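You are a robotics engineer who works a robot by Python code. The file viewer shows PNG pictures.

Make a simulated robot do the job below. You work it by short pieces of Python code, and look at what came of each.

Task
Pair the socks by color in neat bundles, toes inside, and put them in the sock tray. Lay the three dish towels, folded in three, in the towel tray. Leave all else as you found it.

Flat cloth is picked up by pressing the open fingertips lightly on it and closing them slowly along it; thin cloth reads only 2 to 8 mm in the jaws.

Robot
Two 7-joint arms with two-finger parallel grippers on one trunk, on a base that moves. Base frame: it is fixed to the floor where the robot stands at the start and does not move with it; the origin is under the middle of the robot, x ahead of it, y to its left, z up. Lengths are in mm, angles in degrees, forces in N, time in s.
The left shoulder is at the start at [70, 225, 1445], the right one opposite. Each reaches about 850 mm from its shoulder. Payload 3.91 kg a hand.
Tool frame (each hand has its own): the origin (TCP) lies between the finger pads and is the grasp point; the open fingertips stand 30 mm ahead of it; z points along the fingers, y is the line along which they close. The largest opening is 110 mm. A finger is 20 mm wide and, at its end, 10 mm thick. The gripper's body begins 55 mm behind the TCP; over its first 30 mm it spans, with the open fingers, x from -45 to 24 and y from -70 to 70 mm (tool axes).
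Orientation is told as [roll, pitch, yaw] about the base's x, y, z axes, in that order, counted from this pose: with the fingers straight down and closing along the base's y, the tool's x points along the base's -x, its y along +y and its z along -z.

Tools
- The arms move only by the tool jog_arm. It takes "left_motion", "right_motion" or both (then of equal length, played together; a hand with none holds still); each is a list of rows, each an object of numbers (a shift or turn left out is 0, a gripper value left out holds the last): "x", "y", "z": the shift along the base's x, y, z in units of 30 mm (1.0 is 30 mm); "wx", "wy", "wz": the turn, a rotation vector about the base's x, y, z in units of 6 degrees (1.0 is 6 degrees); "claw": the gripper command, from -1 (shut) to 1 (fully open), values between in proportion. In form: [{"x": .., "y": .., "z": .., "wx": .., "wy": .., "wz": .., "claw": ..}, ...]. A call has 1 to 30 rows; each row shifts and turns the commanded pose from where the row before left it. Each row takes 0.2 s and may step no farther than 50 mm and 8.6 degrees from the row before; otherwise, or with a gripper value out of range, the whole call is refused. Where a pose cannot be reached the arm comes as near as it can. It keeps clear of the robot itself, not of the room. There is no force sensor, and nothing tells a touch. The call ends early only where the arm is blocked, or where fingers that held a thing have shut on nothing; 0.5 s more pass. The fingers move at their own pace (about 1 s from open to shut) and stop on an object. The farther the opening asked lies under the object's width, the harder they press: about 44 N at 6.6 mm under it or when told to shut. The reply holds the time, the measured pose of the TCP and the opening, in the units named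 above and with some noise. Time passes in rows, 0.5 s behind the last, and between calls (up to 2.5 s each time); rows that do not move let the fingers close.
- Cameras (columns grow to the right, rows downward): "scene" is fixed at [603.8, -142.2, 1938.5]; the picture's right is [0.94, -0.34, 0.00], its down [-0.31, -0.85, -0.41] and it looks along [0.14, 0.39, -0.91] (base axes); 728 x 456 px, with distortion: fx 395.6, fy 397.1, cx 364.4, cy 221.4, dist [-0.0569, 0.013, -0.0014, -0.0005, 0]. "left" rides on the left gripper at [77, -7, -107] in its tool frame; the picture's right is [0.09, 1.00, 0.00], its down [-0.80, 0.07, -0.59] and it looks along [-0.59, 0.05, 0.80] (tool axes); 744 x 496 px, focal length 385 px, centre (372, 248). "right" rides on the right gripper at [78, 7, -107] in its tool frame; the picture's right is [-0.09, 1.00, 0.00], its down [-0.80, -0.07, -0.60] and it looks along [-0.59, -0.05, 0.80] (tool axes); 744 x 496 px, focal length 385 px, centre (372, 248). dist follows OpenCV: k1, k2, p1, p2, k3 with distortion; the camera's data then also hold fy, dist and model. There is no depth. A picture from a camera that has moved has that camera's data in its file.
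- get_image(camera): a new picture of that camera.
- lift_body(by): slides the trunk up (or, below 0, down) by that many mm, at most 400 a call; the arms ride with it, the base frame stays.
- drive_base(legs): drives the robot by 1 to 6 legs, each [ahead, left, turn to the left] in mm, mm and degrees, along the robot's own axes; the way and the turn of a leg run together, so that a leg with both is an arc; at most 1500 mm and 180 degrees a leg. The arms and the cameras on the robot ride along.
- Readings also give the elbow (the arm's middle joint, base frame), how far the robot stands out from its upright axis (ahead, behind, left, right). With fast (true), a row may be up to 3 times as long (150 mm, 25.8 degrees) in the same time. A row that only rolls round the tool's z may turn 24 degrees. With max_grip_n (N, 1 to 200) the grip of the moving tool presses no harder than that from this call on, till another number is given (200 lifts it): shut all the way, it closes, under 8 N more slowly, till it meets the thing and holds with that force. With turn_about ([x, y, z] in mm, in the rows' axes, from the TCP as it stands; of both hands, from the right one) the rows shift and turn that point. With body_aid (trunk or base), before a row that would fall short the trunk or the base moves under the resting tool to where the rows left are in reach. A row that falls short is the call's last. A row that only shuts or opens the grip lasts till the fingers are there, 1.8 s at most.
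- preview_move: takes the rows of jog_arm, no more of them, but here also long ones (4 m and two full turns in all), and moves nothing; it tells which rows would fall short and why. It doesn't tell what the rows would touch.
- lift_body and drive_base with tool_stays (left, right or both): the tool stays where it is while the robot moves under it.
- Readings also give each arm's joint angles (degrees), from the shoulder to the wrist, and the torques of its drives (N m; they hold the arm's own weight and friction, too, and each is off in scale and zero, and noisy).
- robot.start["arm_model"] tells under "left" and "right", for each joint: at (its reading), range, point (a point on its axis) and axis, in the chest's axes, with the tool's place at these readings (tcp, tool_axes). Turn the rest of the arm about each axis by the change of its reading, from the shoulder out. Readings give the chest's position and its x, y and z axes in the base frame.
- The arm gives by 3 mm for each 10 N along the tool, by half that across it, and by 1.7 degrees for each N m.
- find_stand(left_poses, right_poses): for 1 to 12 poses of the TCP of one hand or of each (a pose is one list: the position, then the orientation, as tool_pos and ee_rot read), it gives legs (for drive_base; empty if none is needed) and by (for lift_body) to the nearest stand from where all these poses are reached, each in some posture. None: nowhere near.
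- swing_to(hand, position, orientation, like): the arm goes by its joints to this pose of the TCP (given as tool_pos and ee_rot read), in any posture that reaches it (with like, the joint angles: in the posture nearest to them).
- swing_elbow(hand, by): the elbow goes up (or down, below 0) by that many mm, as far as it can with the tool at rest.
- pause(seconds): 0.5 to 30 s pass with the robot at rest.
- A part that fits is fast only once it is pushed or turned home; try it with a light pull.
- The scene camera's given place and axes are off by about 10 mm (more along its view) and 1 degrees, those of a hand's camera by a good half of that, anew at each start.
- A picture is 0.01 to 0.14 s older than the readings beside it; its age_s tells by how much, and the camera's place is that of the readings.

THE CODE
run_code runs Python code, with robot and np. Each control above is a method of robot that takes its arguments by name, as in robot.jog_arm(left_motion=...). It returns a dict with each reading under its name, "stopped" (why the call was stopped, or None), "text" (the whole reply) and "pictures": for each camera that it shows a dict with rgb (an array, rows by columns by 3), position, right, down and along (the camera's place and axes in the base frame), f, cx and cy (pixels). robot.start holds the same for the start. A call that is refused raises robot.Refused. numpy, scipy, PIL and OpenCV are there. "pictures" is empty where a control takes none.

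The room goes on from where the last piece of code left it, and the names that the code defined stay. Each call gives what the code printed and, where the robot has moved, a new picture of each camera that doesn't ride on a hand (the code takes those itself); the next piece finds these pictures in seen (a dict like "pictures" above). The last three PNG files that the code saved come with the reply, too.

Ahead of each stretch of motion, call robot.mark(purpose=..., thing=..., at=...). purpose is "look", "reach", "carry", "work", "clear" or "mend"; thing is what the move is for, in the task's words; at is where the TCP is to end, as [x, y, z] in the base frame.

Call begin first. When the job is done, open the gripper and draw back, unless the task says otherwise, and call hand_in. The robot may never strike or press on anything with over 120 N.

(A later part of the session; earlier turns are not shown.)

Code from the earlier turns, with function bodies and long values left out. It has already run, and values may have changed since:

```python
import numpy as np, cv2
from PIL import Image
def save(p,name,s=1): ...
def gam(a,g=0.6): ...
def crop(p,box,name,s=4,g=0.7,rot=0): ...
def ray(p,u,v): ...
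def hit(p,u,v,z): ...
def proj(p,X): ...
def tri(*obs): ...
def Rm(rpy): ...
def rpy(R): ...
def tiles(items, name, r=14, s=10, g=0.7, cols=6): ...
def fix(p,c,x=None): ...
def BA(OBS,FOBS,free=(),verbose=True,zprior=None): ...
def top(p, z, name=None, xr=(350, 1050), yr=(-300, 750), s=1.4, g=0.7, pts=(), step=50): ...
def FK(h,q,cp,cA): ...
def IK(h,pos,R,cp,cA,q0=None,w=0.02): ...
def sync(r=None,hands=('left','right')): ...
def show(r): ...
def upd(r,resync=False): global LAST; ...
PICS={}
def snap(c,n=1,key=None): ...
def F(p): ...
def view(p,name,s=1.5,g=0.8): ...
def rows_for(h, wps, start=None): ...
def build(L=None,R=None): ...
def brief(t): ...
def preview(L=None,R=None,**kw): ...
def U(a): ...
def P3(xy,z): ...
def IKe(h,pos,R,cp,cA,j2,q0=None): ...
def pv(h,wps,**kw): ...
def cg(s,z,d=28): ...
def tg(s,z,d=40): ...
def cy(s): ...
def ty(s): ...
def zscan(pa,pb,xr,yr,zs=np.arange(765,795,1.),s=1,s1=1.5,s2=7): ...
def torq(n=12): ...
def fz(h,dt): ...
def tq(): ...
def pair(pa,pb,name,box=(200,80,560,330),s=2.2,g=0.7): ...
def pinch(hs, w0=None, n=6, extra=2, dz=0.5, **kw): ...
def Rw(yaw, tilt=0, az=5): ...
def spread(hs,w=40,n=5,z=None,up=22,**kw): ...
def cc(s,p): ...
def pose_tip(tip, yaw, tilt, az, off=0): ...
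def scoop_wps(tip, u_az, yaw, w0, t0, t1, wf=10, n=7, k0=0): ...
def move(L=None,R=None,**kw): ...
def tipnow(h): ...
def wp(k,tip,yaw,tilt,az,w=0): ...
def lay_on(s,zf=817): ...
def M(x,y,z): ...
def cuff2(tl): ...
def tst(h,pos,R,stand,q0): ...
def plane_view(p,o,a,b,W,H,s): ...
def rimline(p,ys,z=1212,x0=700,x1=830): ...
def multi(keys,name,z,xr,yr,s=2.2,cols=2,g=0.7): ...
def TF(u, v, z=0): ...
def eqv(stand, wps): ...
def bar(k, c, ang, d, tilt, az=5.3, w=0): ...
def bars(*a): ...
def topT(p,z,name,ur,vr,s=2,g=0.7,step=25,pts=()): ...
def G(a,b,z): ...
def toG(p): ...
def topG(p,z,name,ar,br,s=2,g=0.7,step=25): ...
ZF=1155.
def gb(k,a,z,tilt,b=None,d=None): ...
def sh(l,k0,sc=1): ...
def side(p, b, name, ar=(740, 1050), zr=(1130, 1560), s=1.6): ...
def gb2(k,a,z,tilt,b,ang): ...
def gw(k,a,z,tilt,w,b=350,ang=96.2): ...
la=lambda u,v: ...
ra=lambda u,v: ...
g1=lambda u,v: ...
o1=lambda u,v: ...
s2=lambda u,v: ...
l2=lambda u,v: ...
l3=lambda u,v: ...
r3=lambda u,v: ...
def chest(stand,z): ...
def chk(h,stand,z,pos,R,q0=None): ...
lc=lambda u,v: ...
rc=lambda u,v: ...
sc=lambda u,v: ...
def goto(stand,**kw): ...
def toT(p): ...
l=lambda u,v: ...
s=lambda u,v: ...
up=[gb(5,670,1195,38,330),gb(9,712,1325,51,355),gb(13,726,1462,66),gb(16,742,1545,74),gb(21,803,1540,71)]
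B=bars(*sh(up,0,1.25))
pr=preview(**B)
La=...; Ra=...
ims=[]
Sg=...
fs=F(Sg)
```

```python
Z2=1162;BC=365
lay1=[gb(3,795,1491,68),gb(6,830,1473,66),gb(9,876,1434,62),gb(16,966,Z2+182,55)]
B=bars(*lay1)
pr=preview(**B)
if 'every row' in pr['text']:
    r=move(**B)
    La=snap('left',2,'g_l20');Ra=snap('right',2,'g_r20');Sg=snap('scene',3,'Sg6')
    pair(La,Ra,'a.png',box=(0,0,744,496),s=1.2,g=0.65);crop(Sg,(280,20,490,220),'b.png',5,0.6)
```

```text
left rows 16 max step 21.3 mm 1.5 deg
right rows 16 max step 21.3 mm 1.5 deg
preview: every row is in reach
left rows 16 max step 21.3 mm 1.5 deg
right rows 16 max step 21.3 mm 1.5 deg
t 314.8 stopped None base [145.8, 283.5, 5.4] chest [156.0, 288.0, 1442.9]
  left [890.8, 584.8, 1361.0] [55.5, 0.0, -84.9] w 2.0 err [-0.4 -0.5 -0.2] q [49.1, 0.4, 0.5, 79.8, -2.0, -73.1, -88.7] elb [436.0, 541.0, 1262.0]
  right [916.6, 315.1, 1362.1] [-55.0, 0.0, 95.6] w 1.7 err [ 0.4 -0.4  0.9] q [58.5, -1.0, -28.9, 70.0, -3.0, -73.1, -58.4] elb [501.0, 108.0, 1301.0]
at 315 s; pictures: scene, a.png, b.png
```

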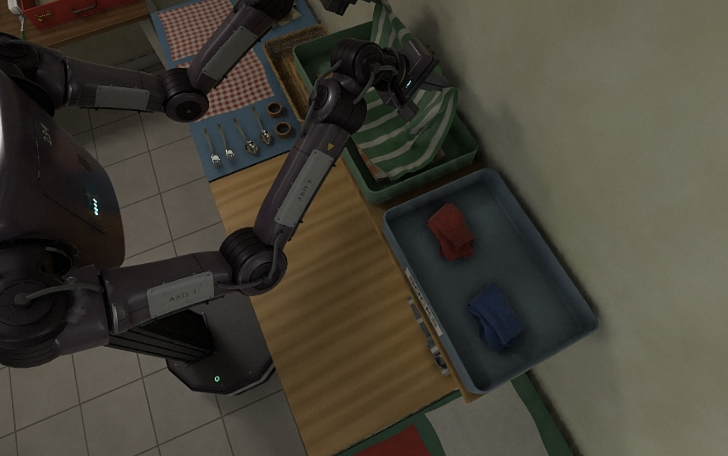

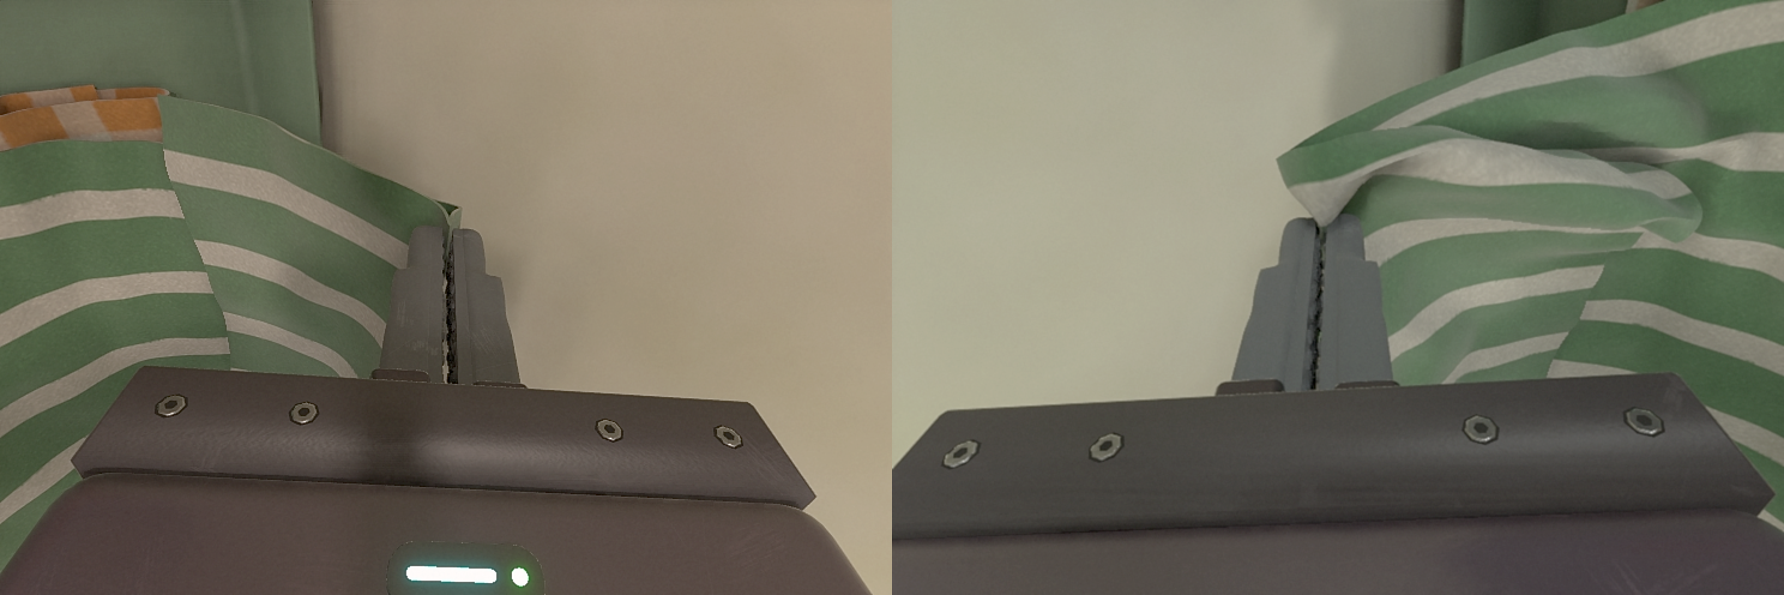

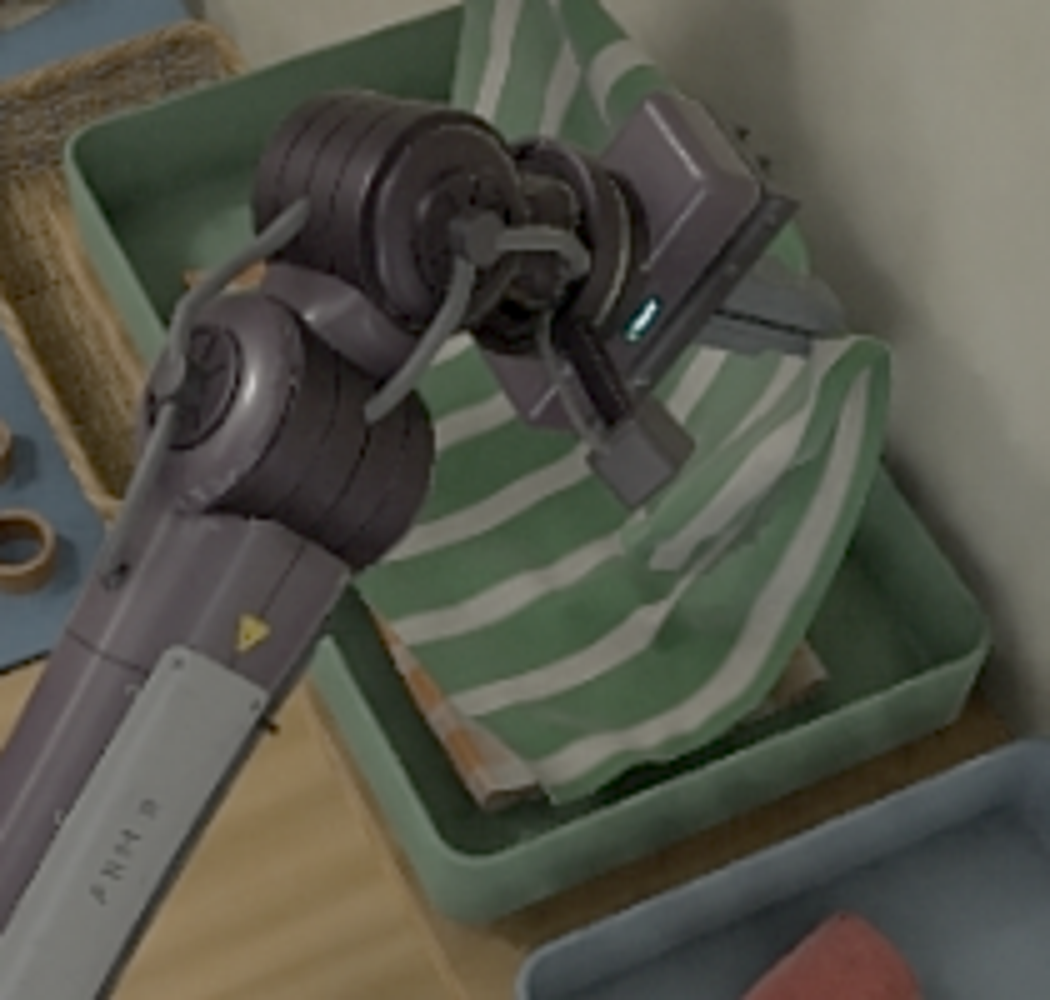

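```python
topG(F(Sg),1164,'a.png',(750,1050),(120,600),s=2.2);topG(F(La),1164,'b.png',(750,1050),(120,600),s=2.2);topG(F(Ra),1164,'c.png',(750,1050),(120,600),s=2.2)
```

```text
at 315 s; pictures: a.png, b.png, c.png
```

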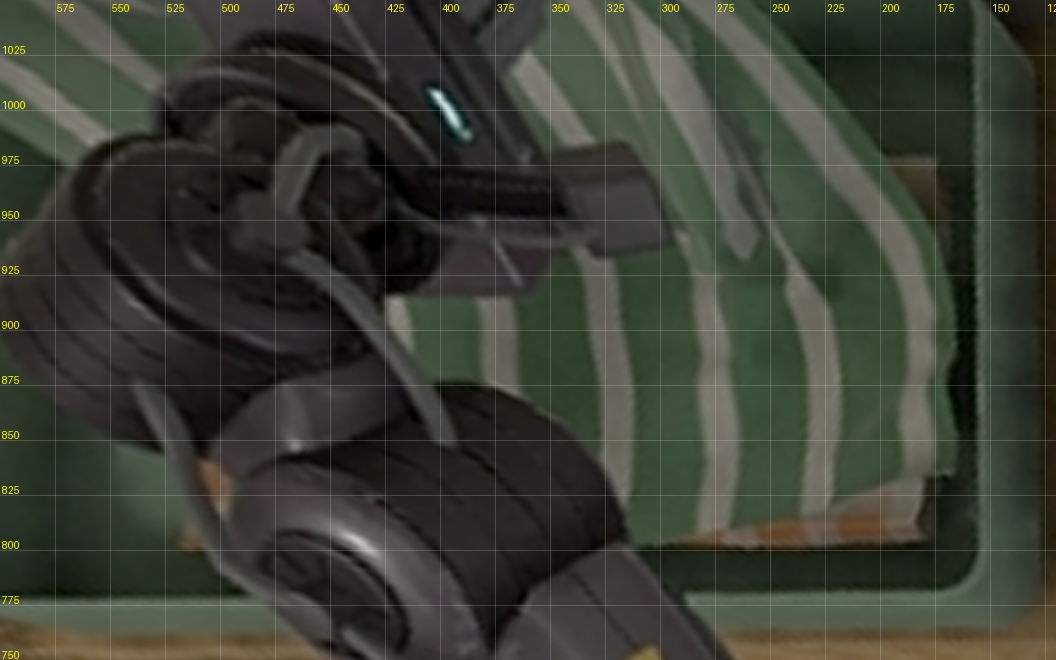

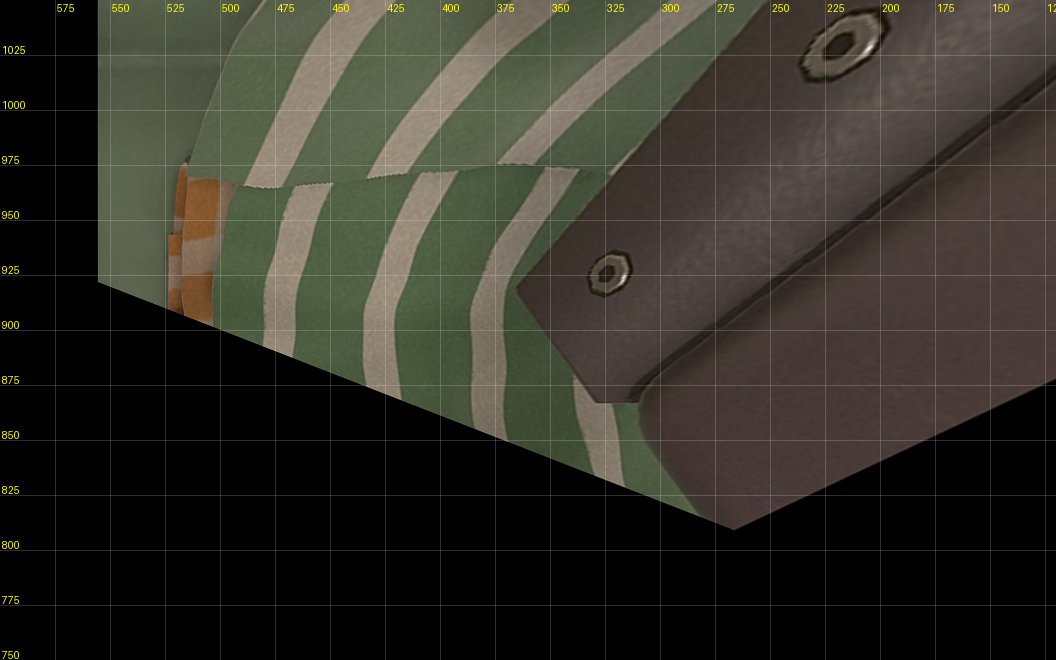

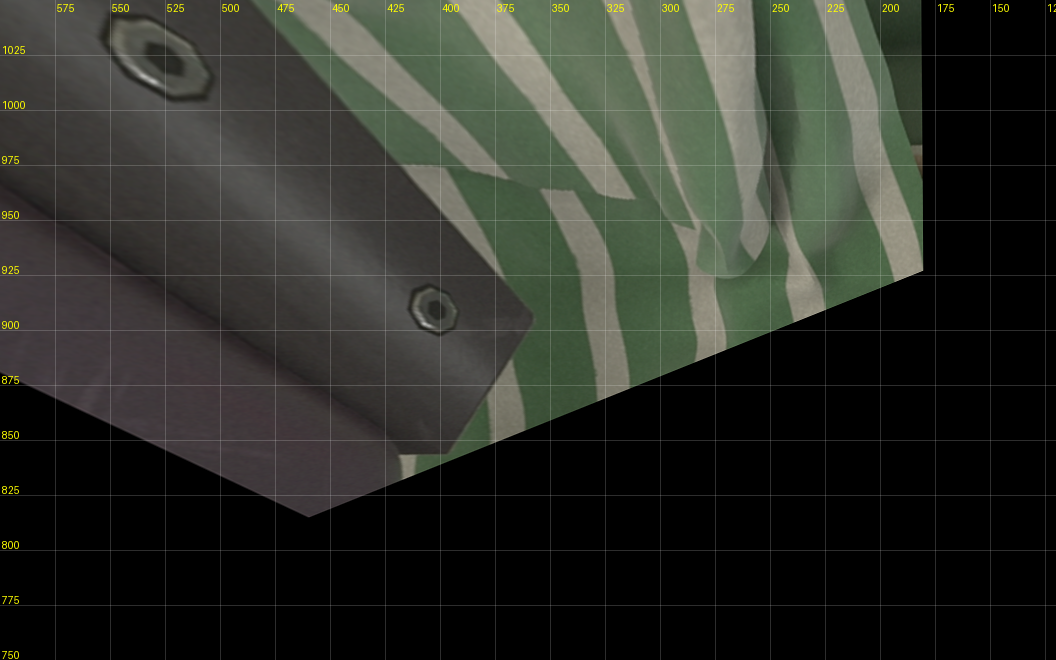

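```python
lay2=[gb2(3,955,Z2+160,52,362,95.3),gb2(6,929,Z2+131,45,360,95.3),gb2(12,867,Z2+68,29,358,95.3),gb2(16,831,Z2+31,20,357,95.3),gb2(19,817,Z2+14,17,357,95.3)]
B=bars(*lay2)
pr=preview(**B)
if 'every row' in pr['text']:
    robot.mark(purpose='work',thing='green dish towel',at=list(B['L'][-1][1]))
    r=move(**B)
    La=snap('left',2,'g_l21');Ra=snap('right',2,'g_r21');Sg=snap('scene',3,'Sg7')
    pair(La,Ra,'a.png',box=(0,0,744,400),s=1.2,g=0.65);crop(Sg,(280,20,490,220),'b.png',5,0.6)
```

```text
left rows 19 max step 13.8 mm 2.8 deg
right rows 19 max step 13.8 mm 2.8 deg
preview: every row is in reach
left rows 19 max step 13.8 mm 2.8 deg
right rows 19 max step 13.8 mm 2.8 deg
t 319.4 stopped None base [145.8, 283.5, 5.4] chest [154.9, 287.8, 1442.9]
  left [758.2, 564.2, 1204.8] [17.4, -0.1, -84.9] w 2.0 err [-1.1 -0.9  0.1] q [34.9, -1.0, 0.8, 88.4, -4.0, -105.6, -86.9] elb [384.0, 530.0, 1208.0]
  right [784.5, 294.2, 1205.5] [-16.8, -0.3, 95.1] w 1.7 err [ 0.2 -1.   0.8] q [39.8, -9.6, -15.3, 79.3, -10.0, -103.9, -62.3] elb [436.0, 142.0, 1229.0]
at 320 s; pictures: scene, a.png, b.png
```

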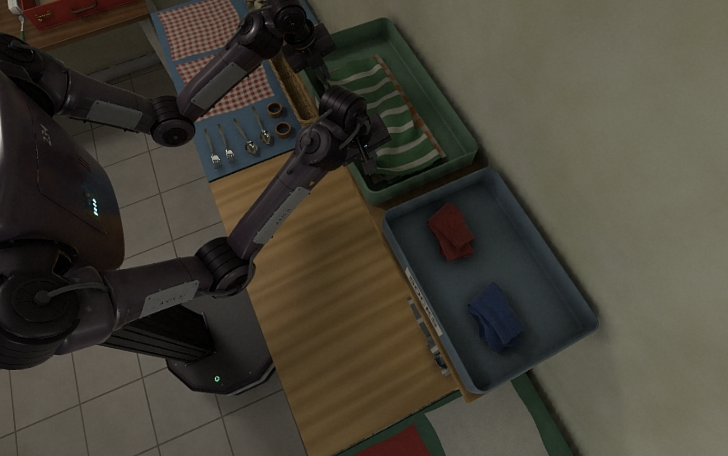

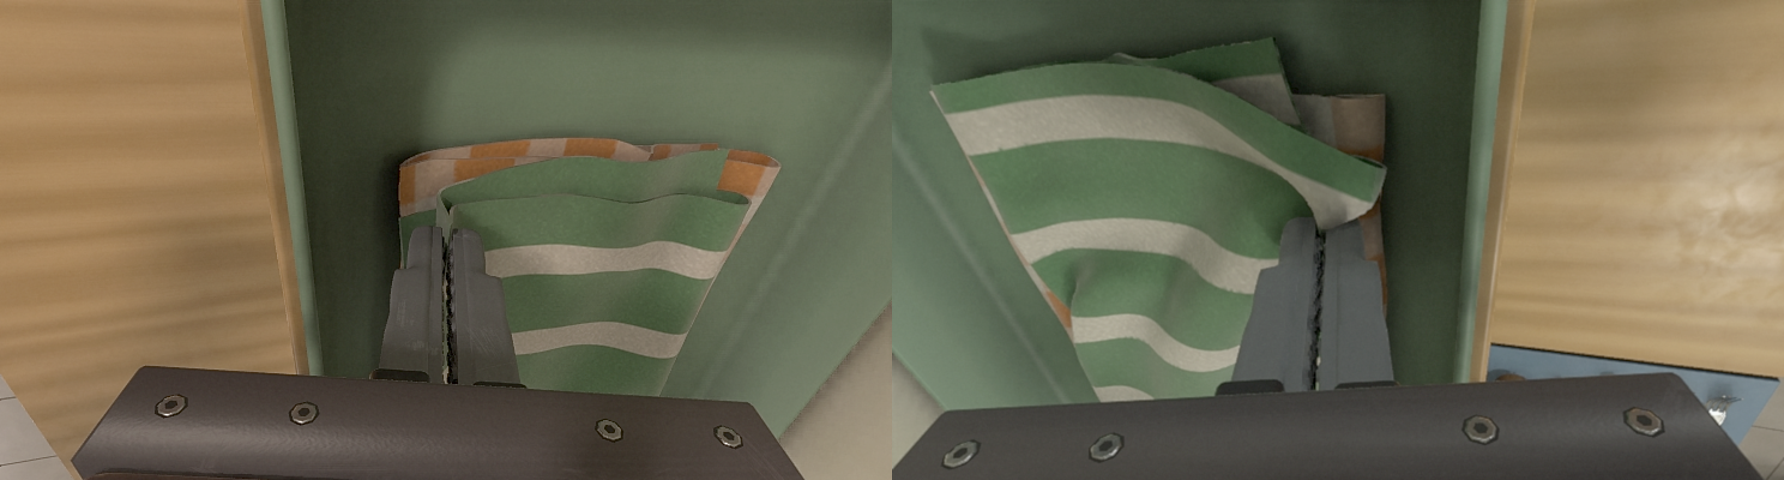

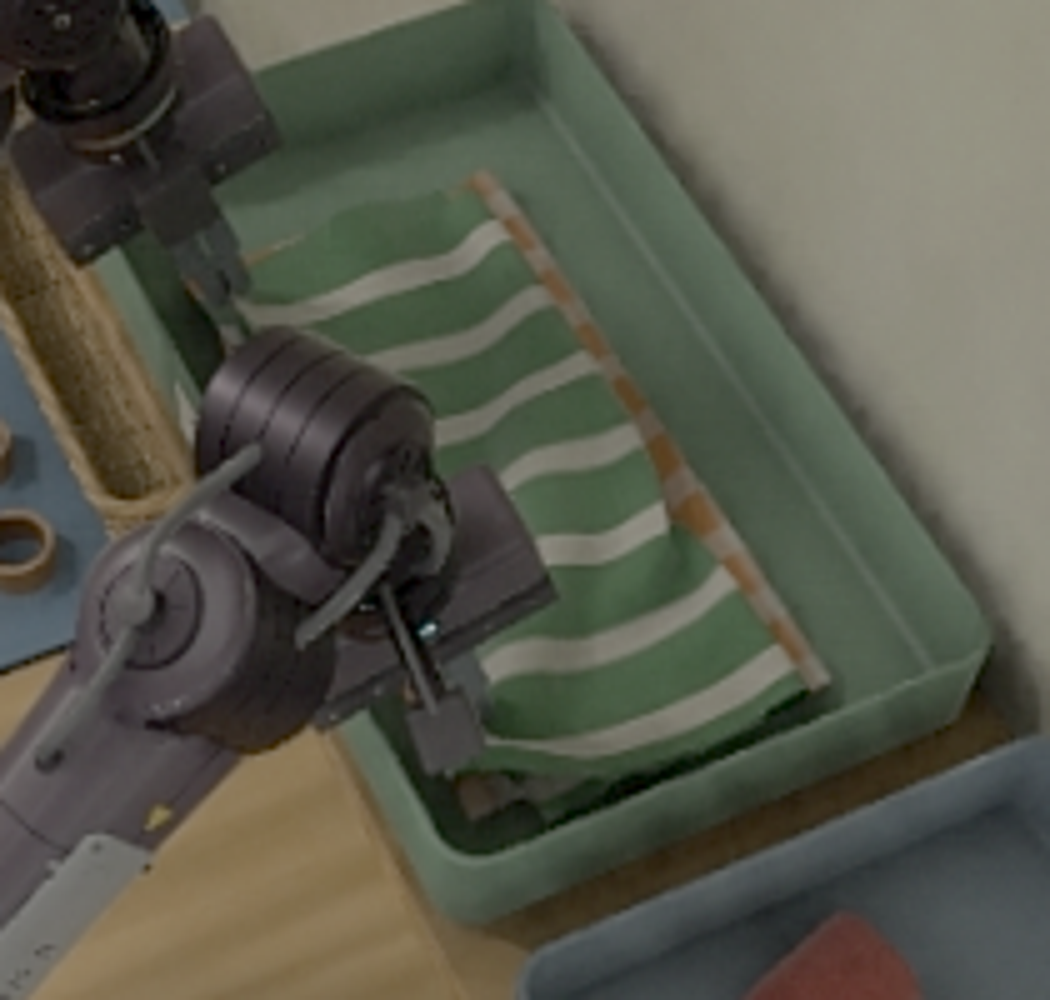

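```python
rel=[gw(2,817,Z2+17,17,24,357,95.3),gw(4,812,Z2+30,17,26,357,95.3),gw(8,800,ZF+100,24,28,357,95.3),gw(12,712,1250,30,30,335,95.3)]
L=[x[0] for x in rel];R=[x[1] for x in rel]
L+=[wp(16,G(660,410,1150),-85,30,5.3,30),wp(21,G(620,310,1015),-85,22,5.3,30)]
R+=[wp(16,G(660,145,1150),95,30,5.3,30),wp(21,G(620,50,1015),95,22,5.3,30)]
pr=preview(L=L,R=R)
if 'every row' in pr['text']:
    robot.mark(purpose='clear',thing='green dish towel',at=list(L[-1][1]))
    r=move(L=L,R=R)
    Sg=snap('scene',6,'Sg8');crop(Sg,(280,10,490,220),'a.png',5,0.6);topG(F(Sg),1168,'b.png',(750,1050),(120,600),s=2.6)
```

```text
left rows 21 max step 39.9 mm 2.3 deg
right rows 21 max step 39.2 mm 2.3 deg
preview: every row is in reach
left rows 21 max step 39.9 mm 2.3 deg
right rows 21 max step 39.2 mm 2.3 deg
t 324.9 stopped None base [145.8, 283.5, 5.4] chest [151.5, 286.3, 1443.1]
  left [576.6, 364.2, 1043.1] [22.6, 0.0, -84.8] w 28.4 err [-0.9 -0.7  0.3] q [6.1, 16.4, -43.4, 111.0, -1.0, -87.7, -43.3] elb [235.0, 593.0, 1155.0]
  right [601.1, 106.3, 1044.3] [-22.0, -0.1, 95.1] w 30.7 err [-0.4  0.3  1.5] q [-15.5, 0.5, 2.3, 120.4, -14.7, -82.5, -76.7] elb [178.0, 60.0, 1149.0]
at 325 s; pictures: scene, a.png, b.png
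```

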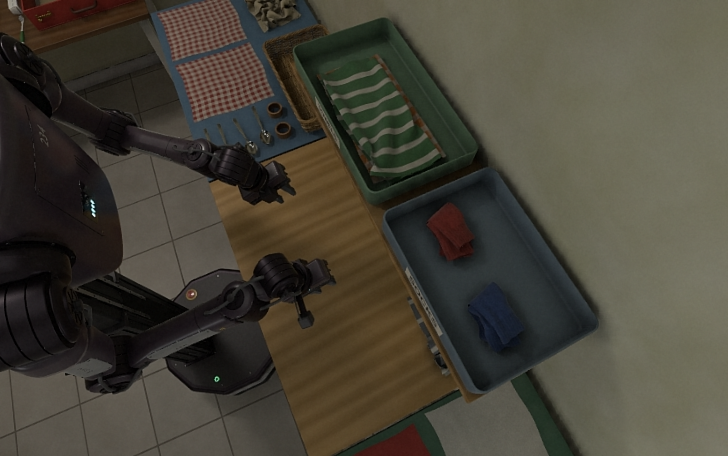

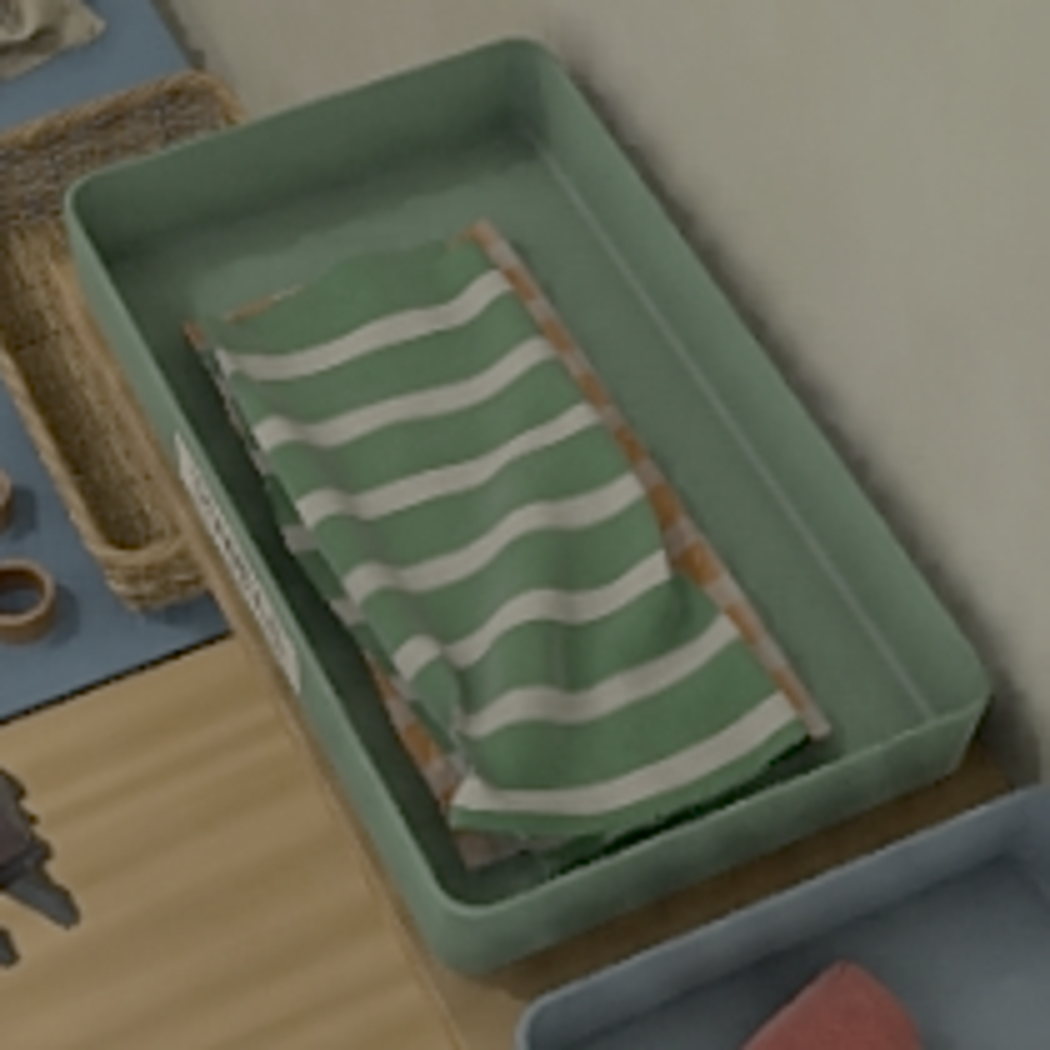

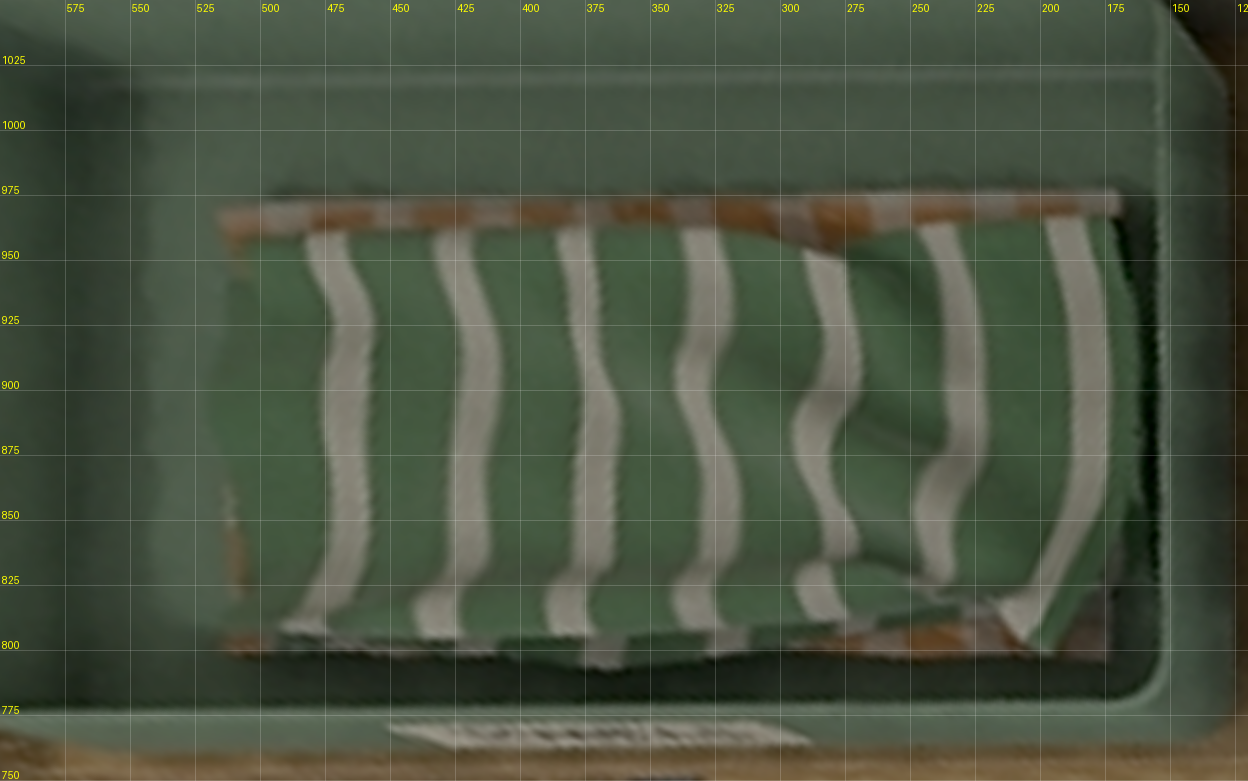

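```python
c=[]
for k,p in PICS.items():
    if p.get('cam') in('left','right'):
        q=F(p);X=np.array([860,-60,800.]);d=(X-q['position'])@q['along']
        if d>50:
            uv=proj(q,X)
            if 30<uv[0]<714 and 0<uv[1]<310: c.append(k);print(k,uv.round(),np.round(q['position']),round(d))
for st in((212,2,5),(215,20,0),(225,40,-3),(205,0,0)):
    for z in(1240,1290):
        print(st,z,round(np.hypot(st[0]-461,st[1]+212)),chk('left',st,z,(846,42,808),Rw(-85,4),q0=[37,-1,-9,50,-7,-85,-81]),chk('right',st,z,(858,-165,808),Rw(95,4),q0=[37,-1,-9,50,-7,-85,-81]))
```

```text
tw_l2 [ 75. 229.] [ 554.  101. 1028.] 328
tw_r2 [564. 267.] [ 535.  -32. 1023.] 353
tw_l3 [113. 197.] [ 584.   59. 1027.] 311
tw_r3 [578. 211.] [ 570.  -78. 1023.] 321
tw_r6 [133. 112.] [ 558. -140. 1096.] 350
tr_l [393. 193.] [ 604.  265. 1416.] 734
tr_r [499.  31.] [ 621. -177. 1380.] 534
(212, 2, 5) 1240 328 (array([ 52., -19., -16.,  26.,   2., -76., -68.]), np.float64(0.0), np.float64(0.0), 'reach', 653) (array([ 35.,   1.,   1.,  57.,  -8., -88., -83.]), np.float64(0.0), np.float64(0.0), 'reach', 600)
(212, 2, 5) 1290 328 (array([ 58., -20., -15.,   7.,  -1., -62., -65.]), np.float64(6.1), np.float64(1.9), 'reach', 661) (array([ 36.,   1.,  -1.,  46.,  -8., -79., -82.]), np.float64(0.0), np.float64(0.0), 'reach', 622)
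(215, 20, 0) 1240 338 (array([ 45., -15., -16.,  38.,   4., -81., -67.]), np.float64(0.0), np.float64(0.0), 'reach', 637) (array([ 39.,  -1.,  -3.,  50.,  -9., -85., -83.]), np.float64(0.0), np.float64(0.0), 'reach', 615)
(215, 20, 0) 1290 338 (array([ 51., -16., -14.,  19.,   3., -69., -66.]), np.float64(0.0), np.float64(0.0), 'reach', 657) (array([ 41.,  -1.,  -4.,  39.,  -8., -76., -83.]), np.float64(0.0), np.float64(0.0), 'reach', 636)
(225, 40, -3) 1240 345 (array([ 40., -13., -17.,  46.,   5., -84., -66.]), np.float64(0.0), np.float64(0.0), 'reach', 624) (array([ 39.,  -2.,  -3.,  50., -10., -85., -84.]), np.float64(0.0), np.float64(0.0), 'reach', 615)
(225, 40, -3) 1290 345 (array([ 43., -14., -15.,  33.,   5., -74., -66.]), np.float64(0.0), np.float64(0.0), 'reach', 645) (array([ 42.,  -2.,  -5.,  38.,  -9., -76., -84.]), np.float64(0.0), np.float64(0.0), 'reach', 637)
(205, 0, 0) 1240 332 (array([ 46., -13., -14.,  37.,   3., -81., -68.]), np.float64(0.0), np.float64(0.0), 'reach', 639) (array([ 42.,  -3.,  -4.,  45.,  -8., -83., -82.]), np.float64(0.0), np.float64(0.0), 'reach', 625)
(205, 0, 0) 1290 332 (array([ 54., -15., -12.,  15.,   2., -67., -67.]), np.float64(0.1), np.float64(0.0), 'reach', 660) (array([ 46.,  -3.,  -5.,  31.,  -6., -73., -83.]), np.float64(0.0), np.float64(0.0), 'reach', 646)
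at 325 s; pictures: none, as the robot has not moved
```

```python
crop(PICS['tw_l3'],(0,40,260,340),'a.png',4,0.6);crop(PICS['tw_r3'],(450,50,744,340),'b.png',4,0.55);crop(PICS['tw_r6'],(0,0,260,270),'c.png',4,0.55)
```

```text
at 325 s; pictures: a.png, b.png, c.png
```

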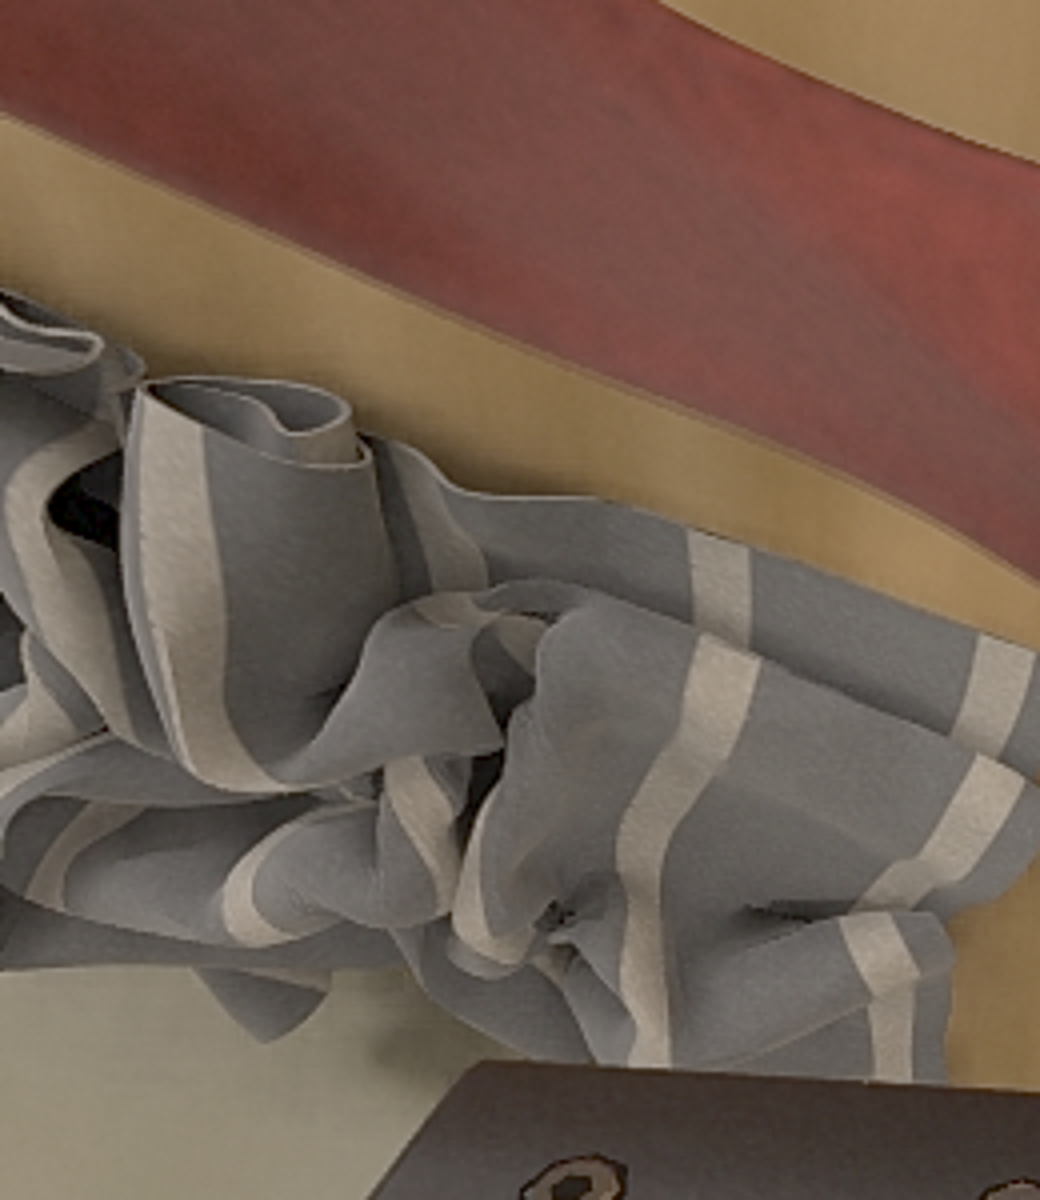

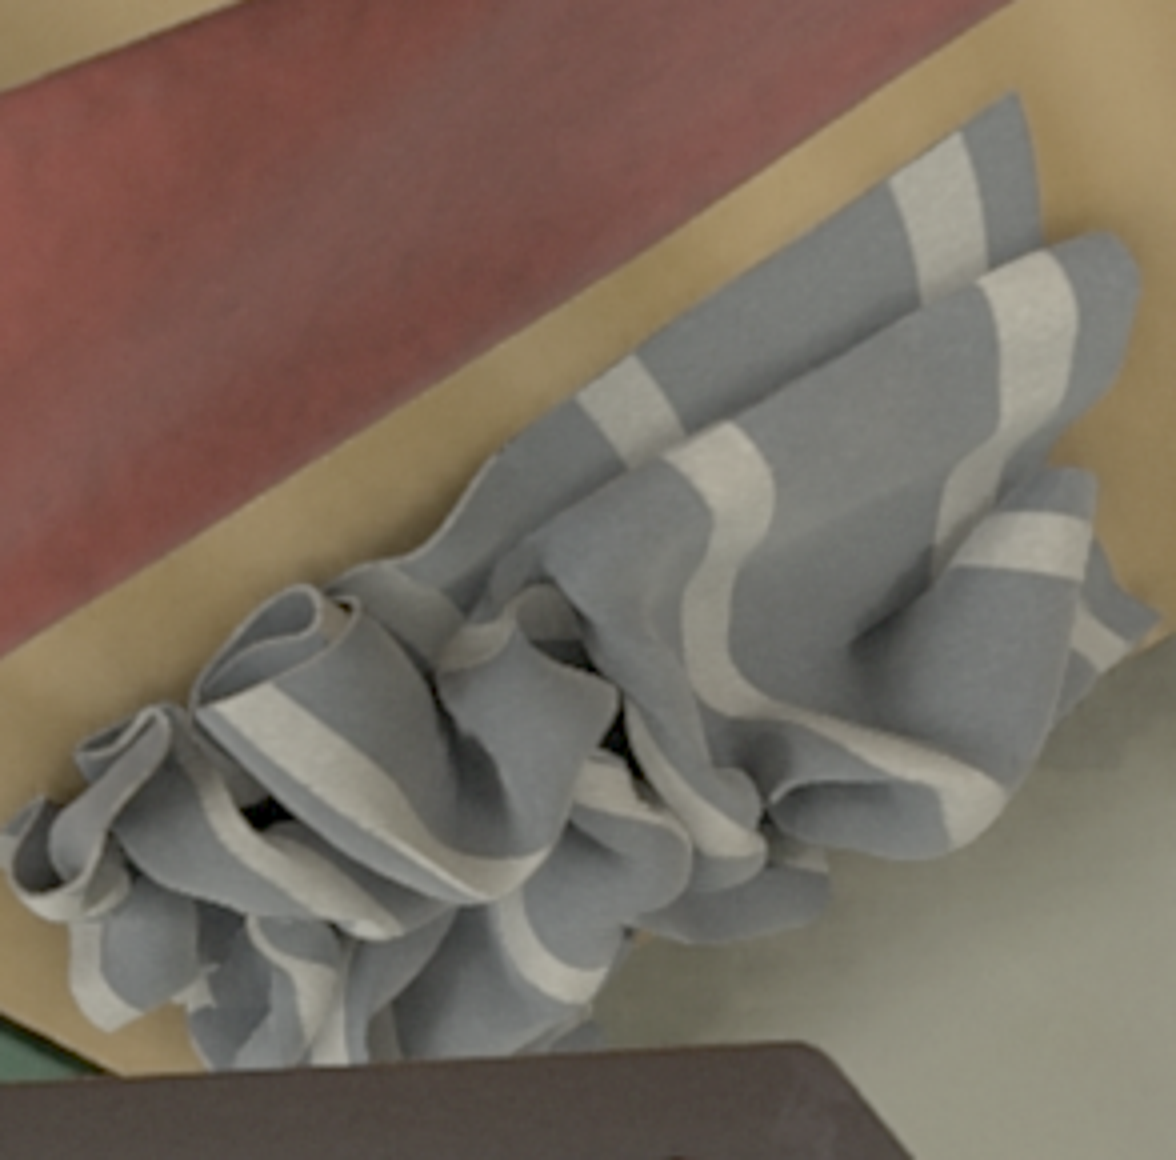

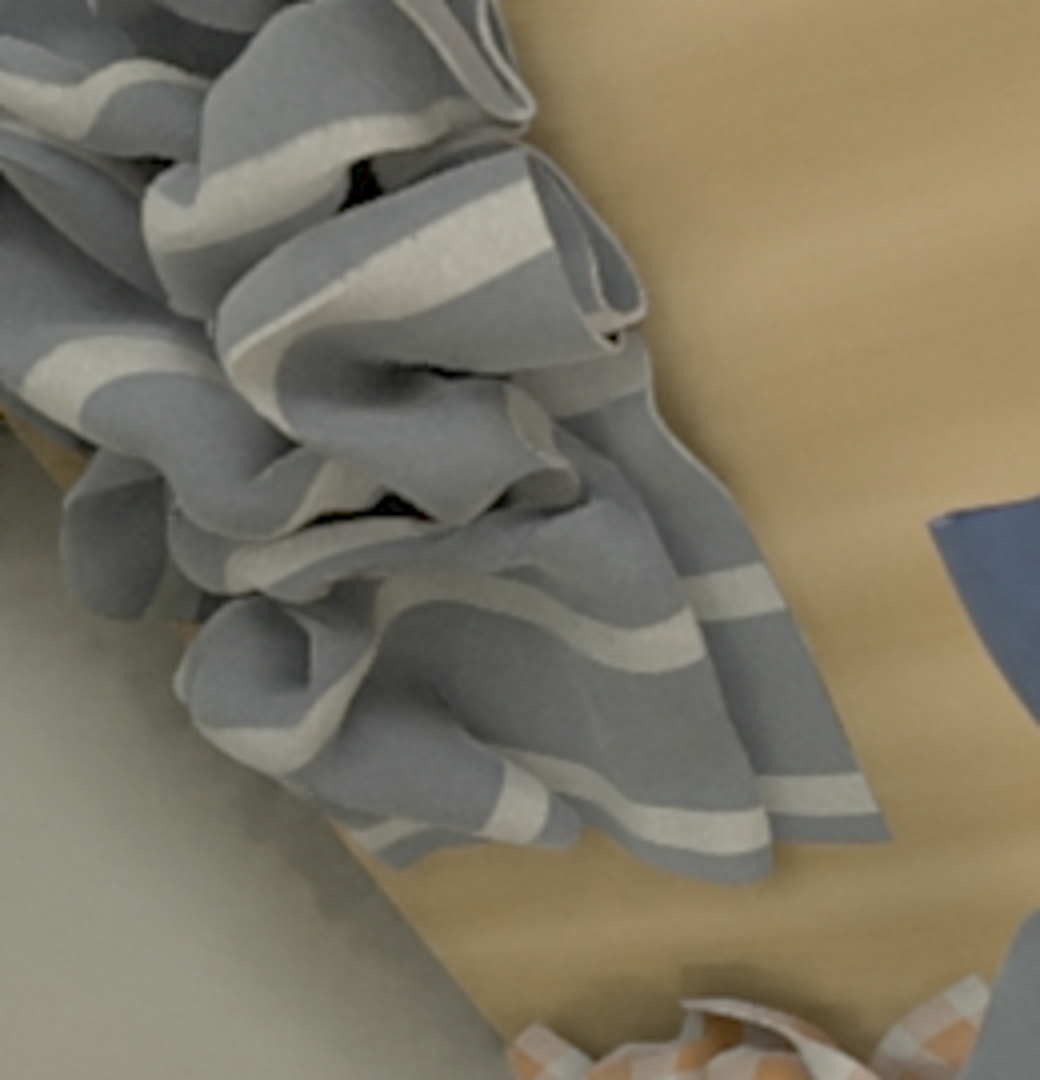

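```python
ks=['g_l18','g_r18','g_l10','g_r10']
ims=[gam(PICS[k]['rgb'],0.55) for k in ks]
Image.fromarray(np.vstack([np.hstack(ims[:2]),np.hstack(ims[2:])])).resize((1786,1190),Image.BICUBIC).save('a.png')
print(list(PICS.keys()))
```

```text
['tw_l1', 'tw_r1', 'tw_l2', 'tw_r2', 'tw_l3', 'tw_r3', 'tw_l4', 'tw_r4', 'tw_l5', 'tw_l6', 'tw_r6', 'tr_l', 'tr_r', 'o_l1', 'o_r1', 'g_l1', 'g_l2', 'g_r2', 'Sg0', 'g_l3', 'g_r3', 'g_l4', 'g_r4', 'g_l5', 'g_r5', 'g_l6', 'g_l7', 'g_l8', 'g_r8', 'Sg1', 'g_l9', 'g_r9', 'g_l10', 'g_r10', 'g_l11', 'g_r11', 'Sg2', 'g_l12', 'g_r12', 'Sg3', 'g_l13', 'g_r13', 'g_l14', 'g_r14', 'g_l15', 'g_r15', 'Sg4', 'g_r16', 'g_r17', 'g_l18', 'g_r18', 'g_l19', 'g_r19', 'Sg5', 'g_l20', 'g_r20', 'Sg6', 'g_l21', 'g_r21', 'Sg7', 'Sg8']
at 325 s; pictures: a.png
```

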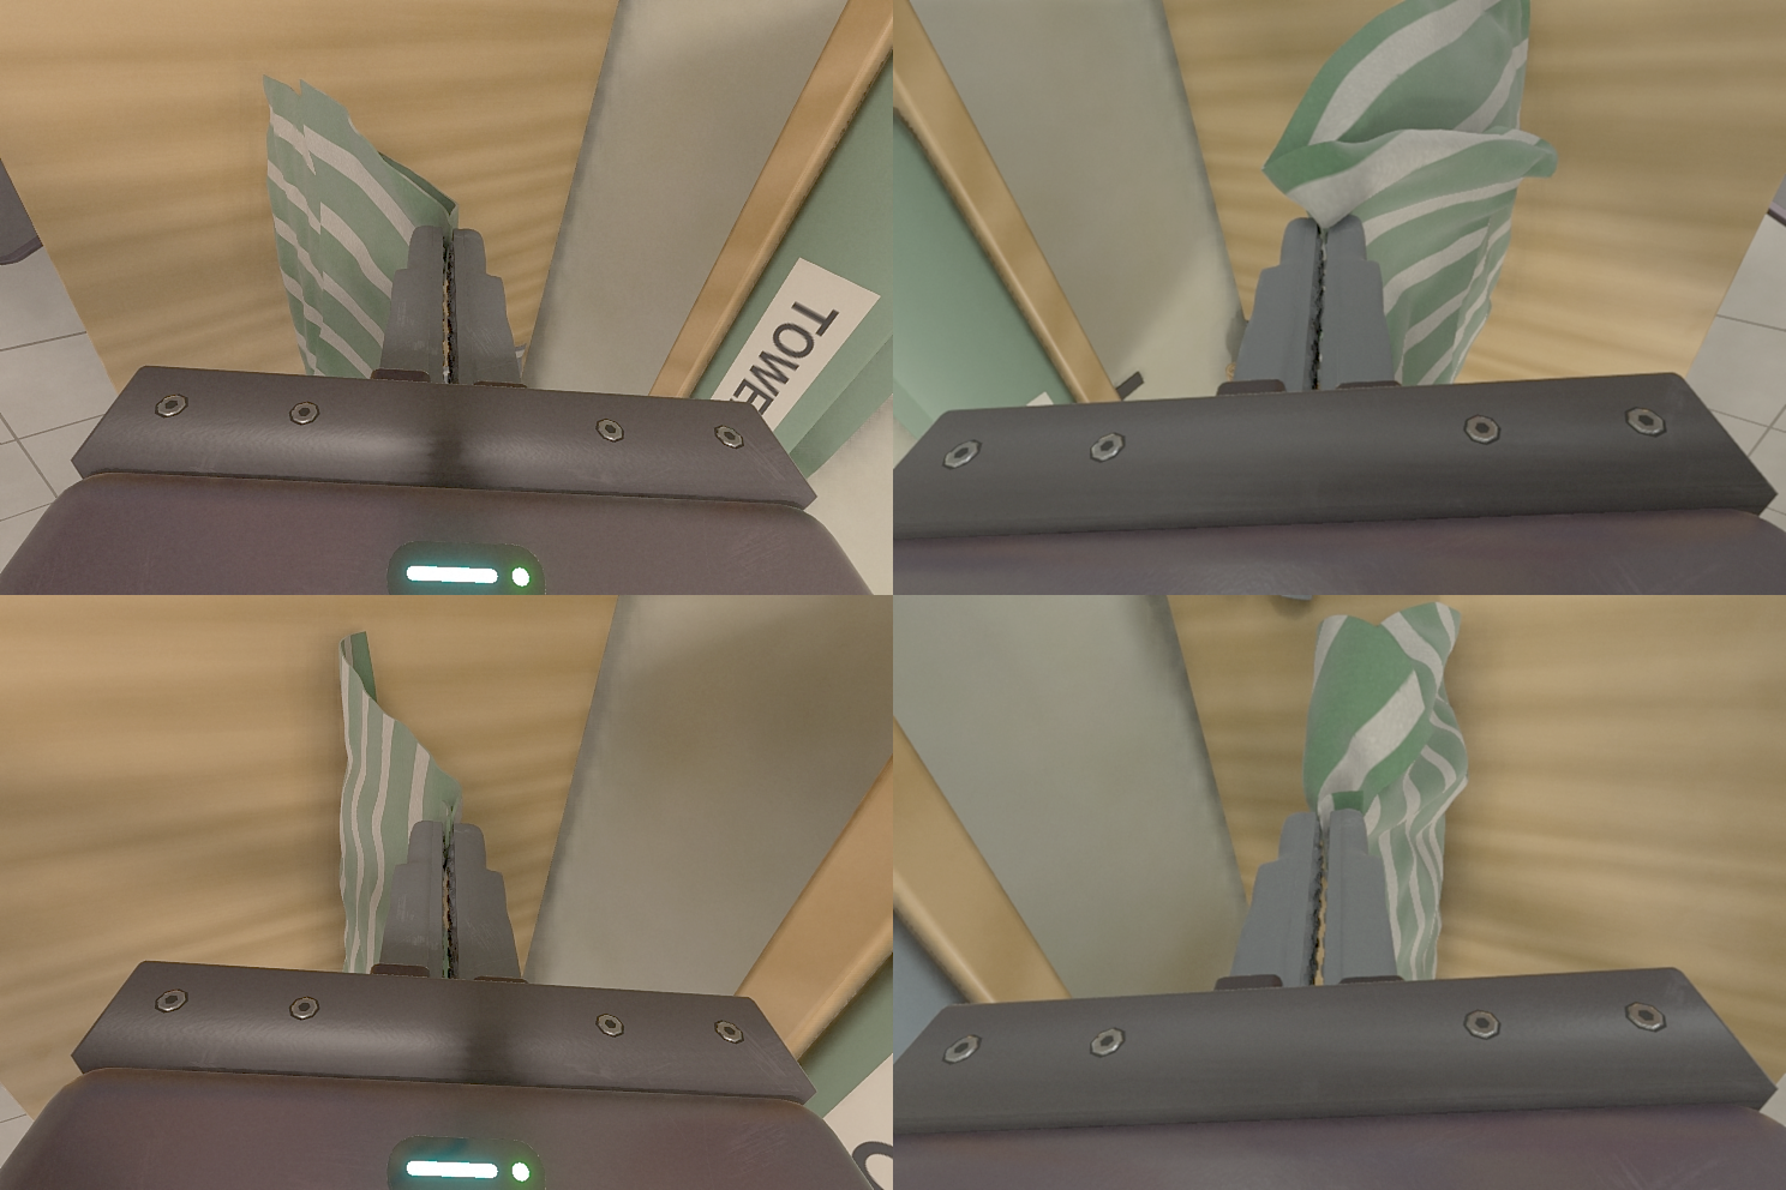

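```python
p=F(PICS['g_r18']);o,d=ray(p,203,317)
for aw in(990,1010,1040):
    t=(aw-o[:2]@U(5.3))/(d[:2]@U(5.3));X=o+t*d;print(aw,X.round(),toG(X).round())
print('table back edge',toG(hit(F(PICS['g_l2']),1322/1.8,150/1.8,780)).round())
crop(PICS['g_r18'],(150,280,250,350),'c.png',8,0.6)
ks=['tw_l2','tw_r2','tw_l3','tw_r3','tw_r6','tw_r1']
ims=[gam(PICS[k]['rgb'],0.55) for k in ks]
Image.fromarray(np.vstack([np.hstack(ims[:2]),np.hstack(ims[2:4]),np.hstack(ims[4:])])).save('a.png')
```

```text
990 [ 937.  615. 1014.] [990. 526.]
1010 [ 955.  634. 1005.] [1010.  543.]
1040 [983. 663. 991.] [1040.  570.]
table back edge [1013.  599.]
at 325 s; pictures: c.png, a.png
```

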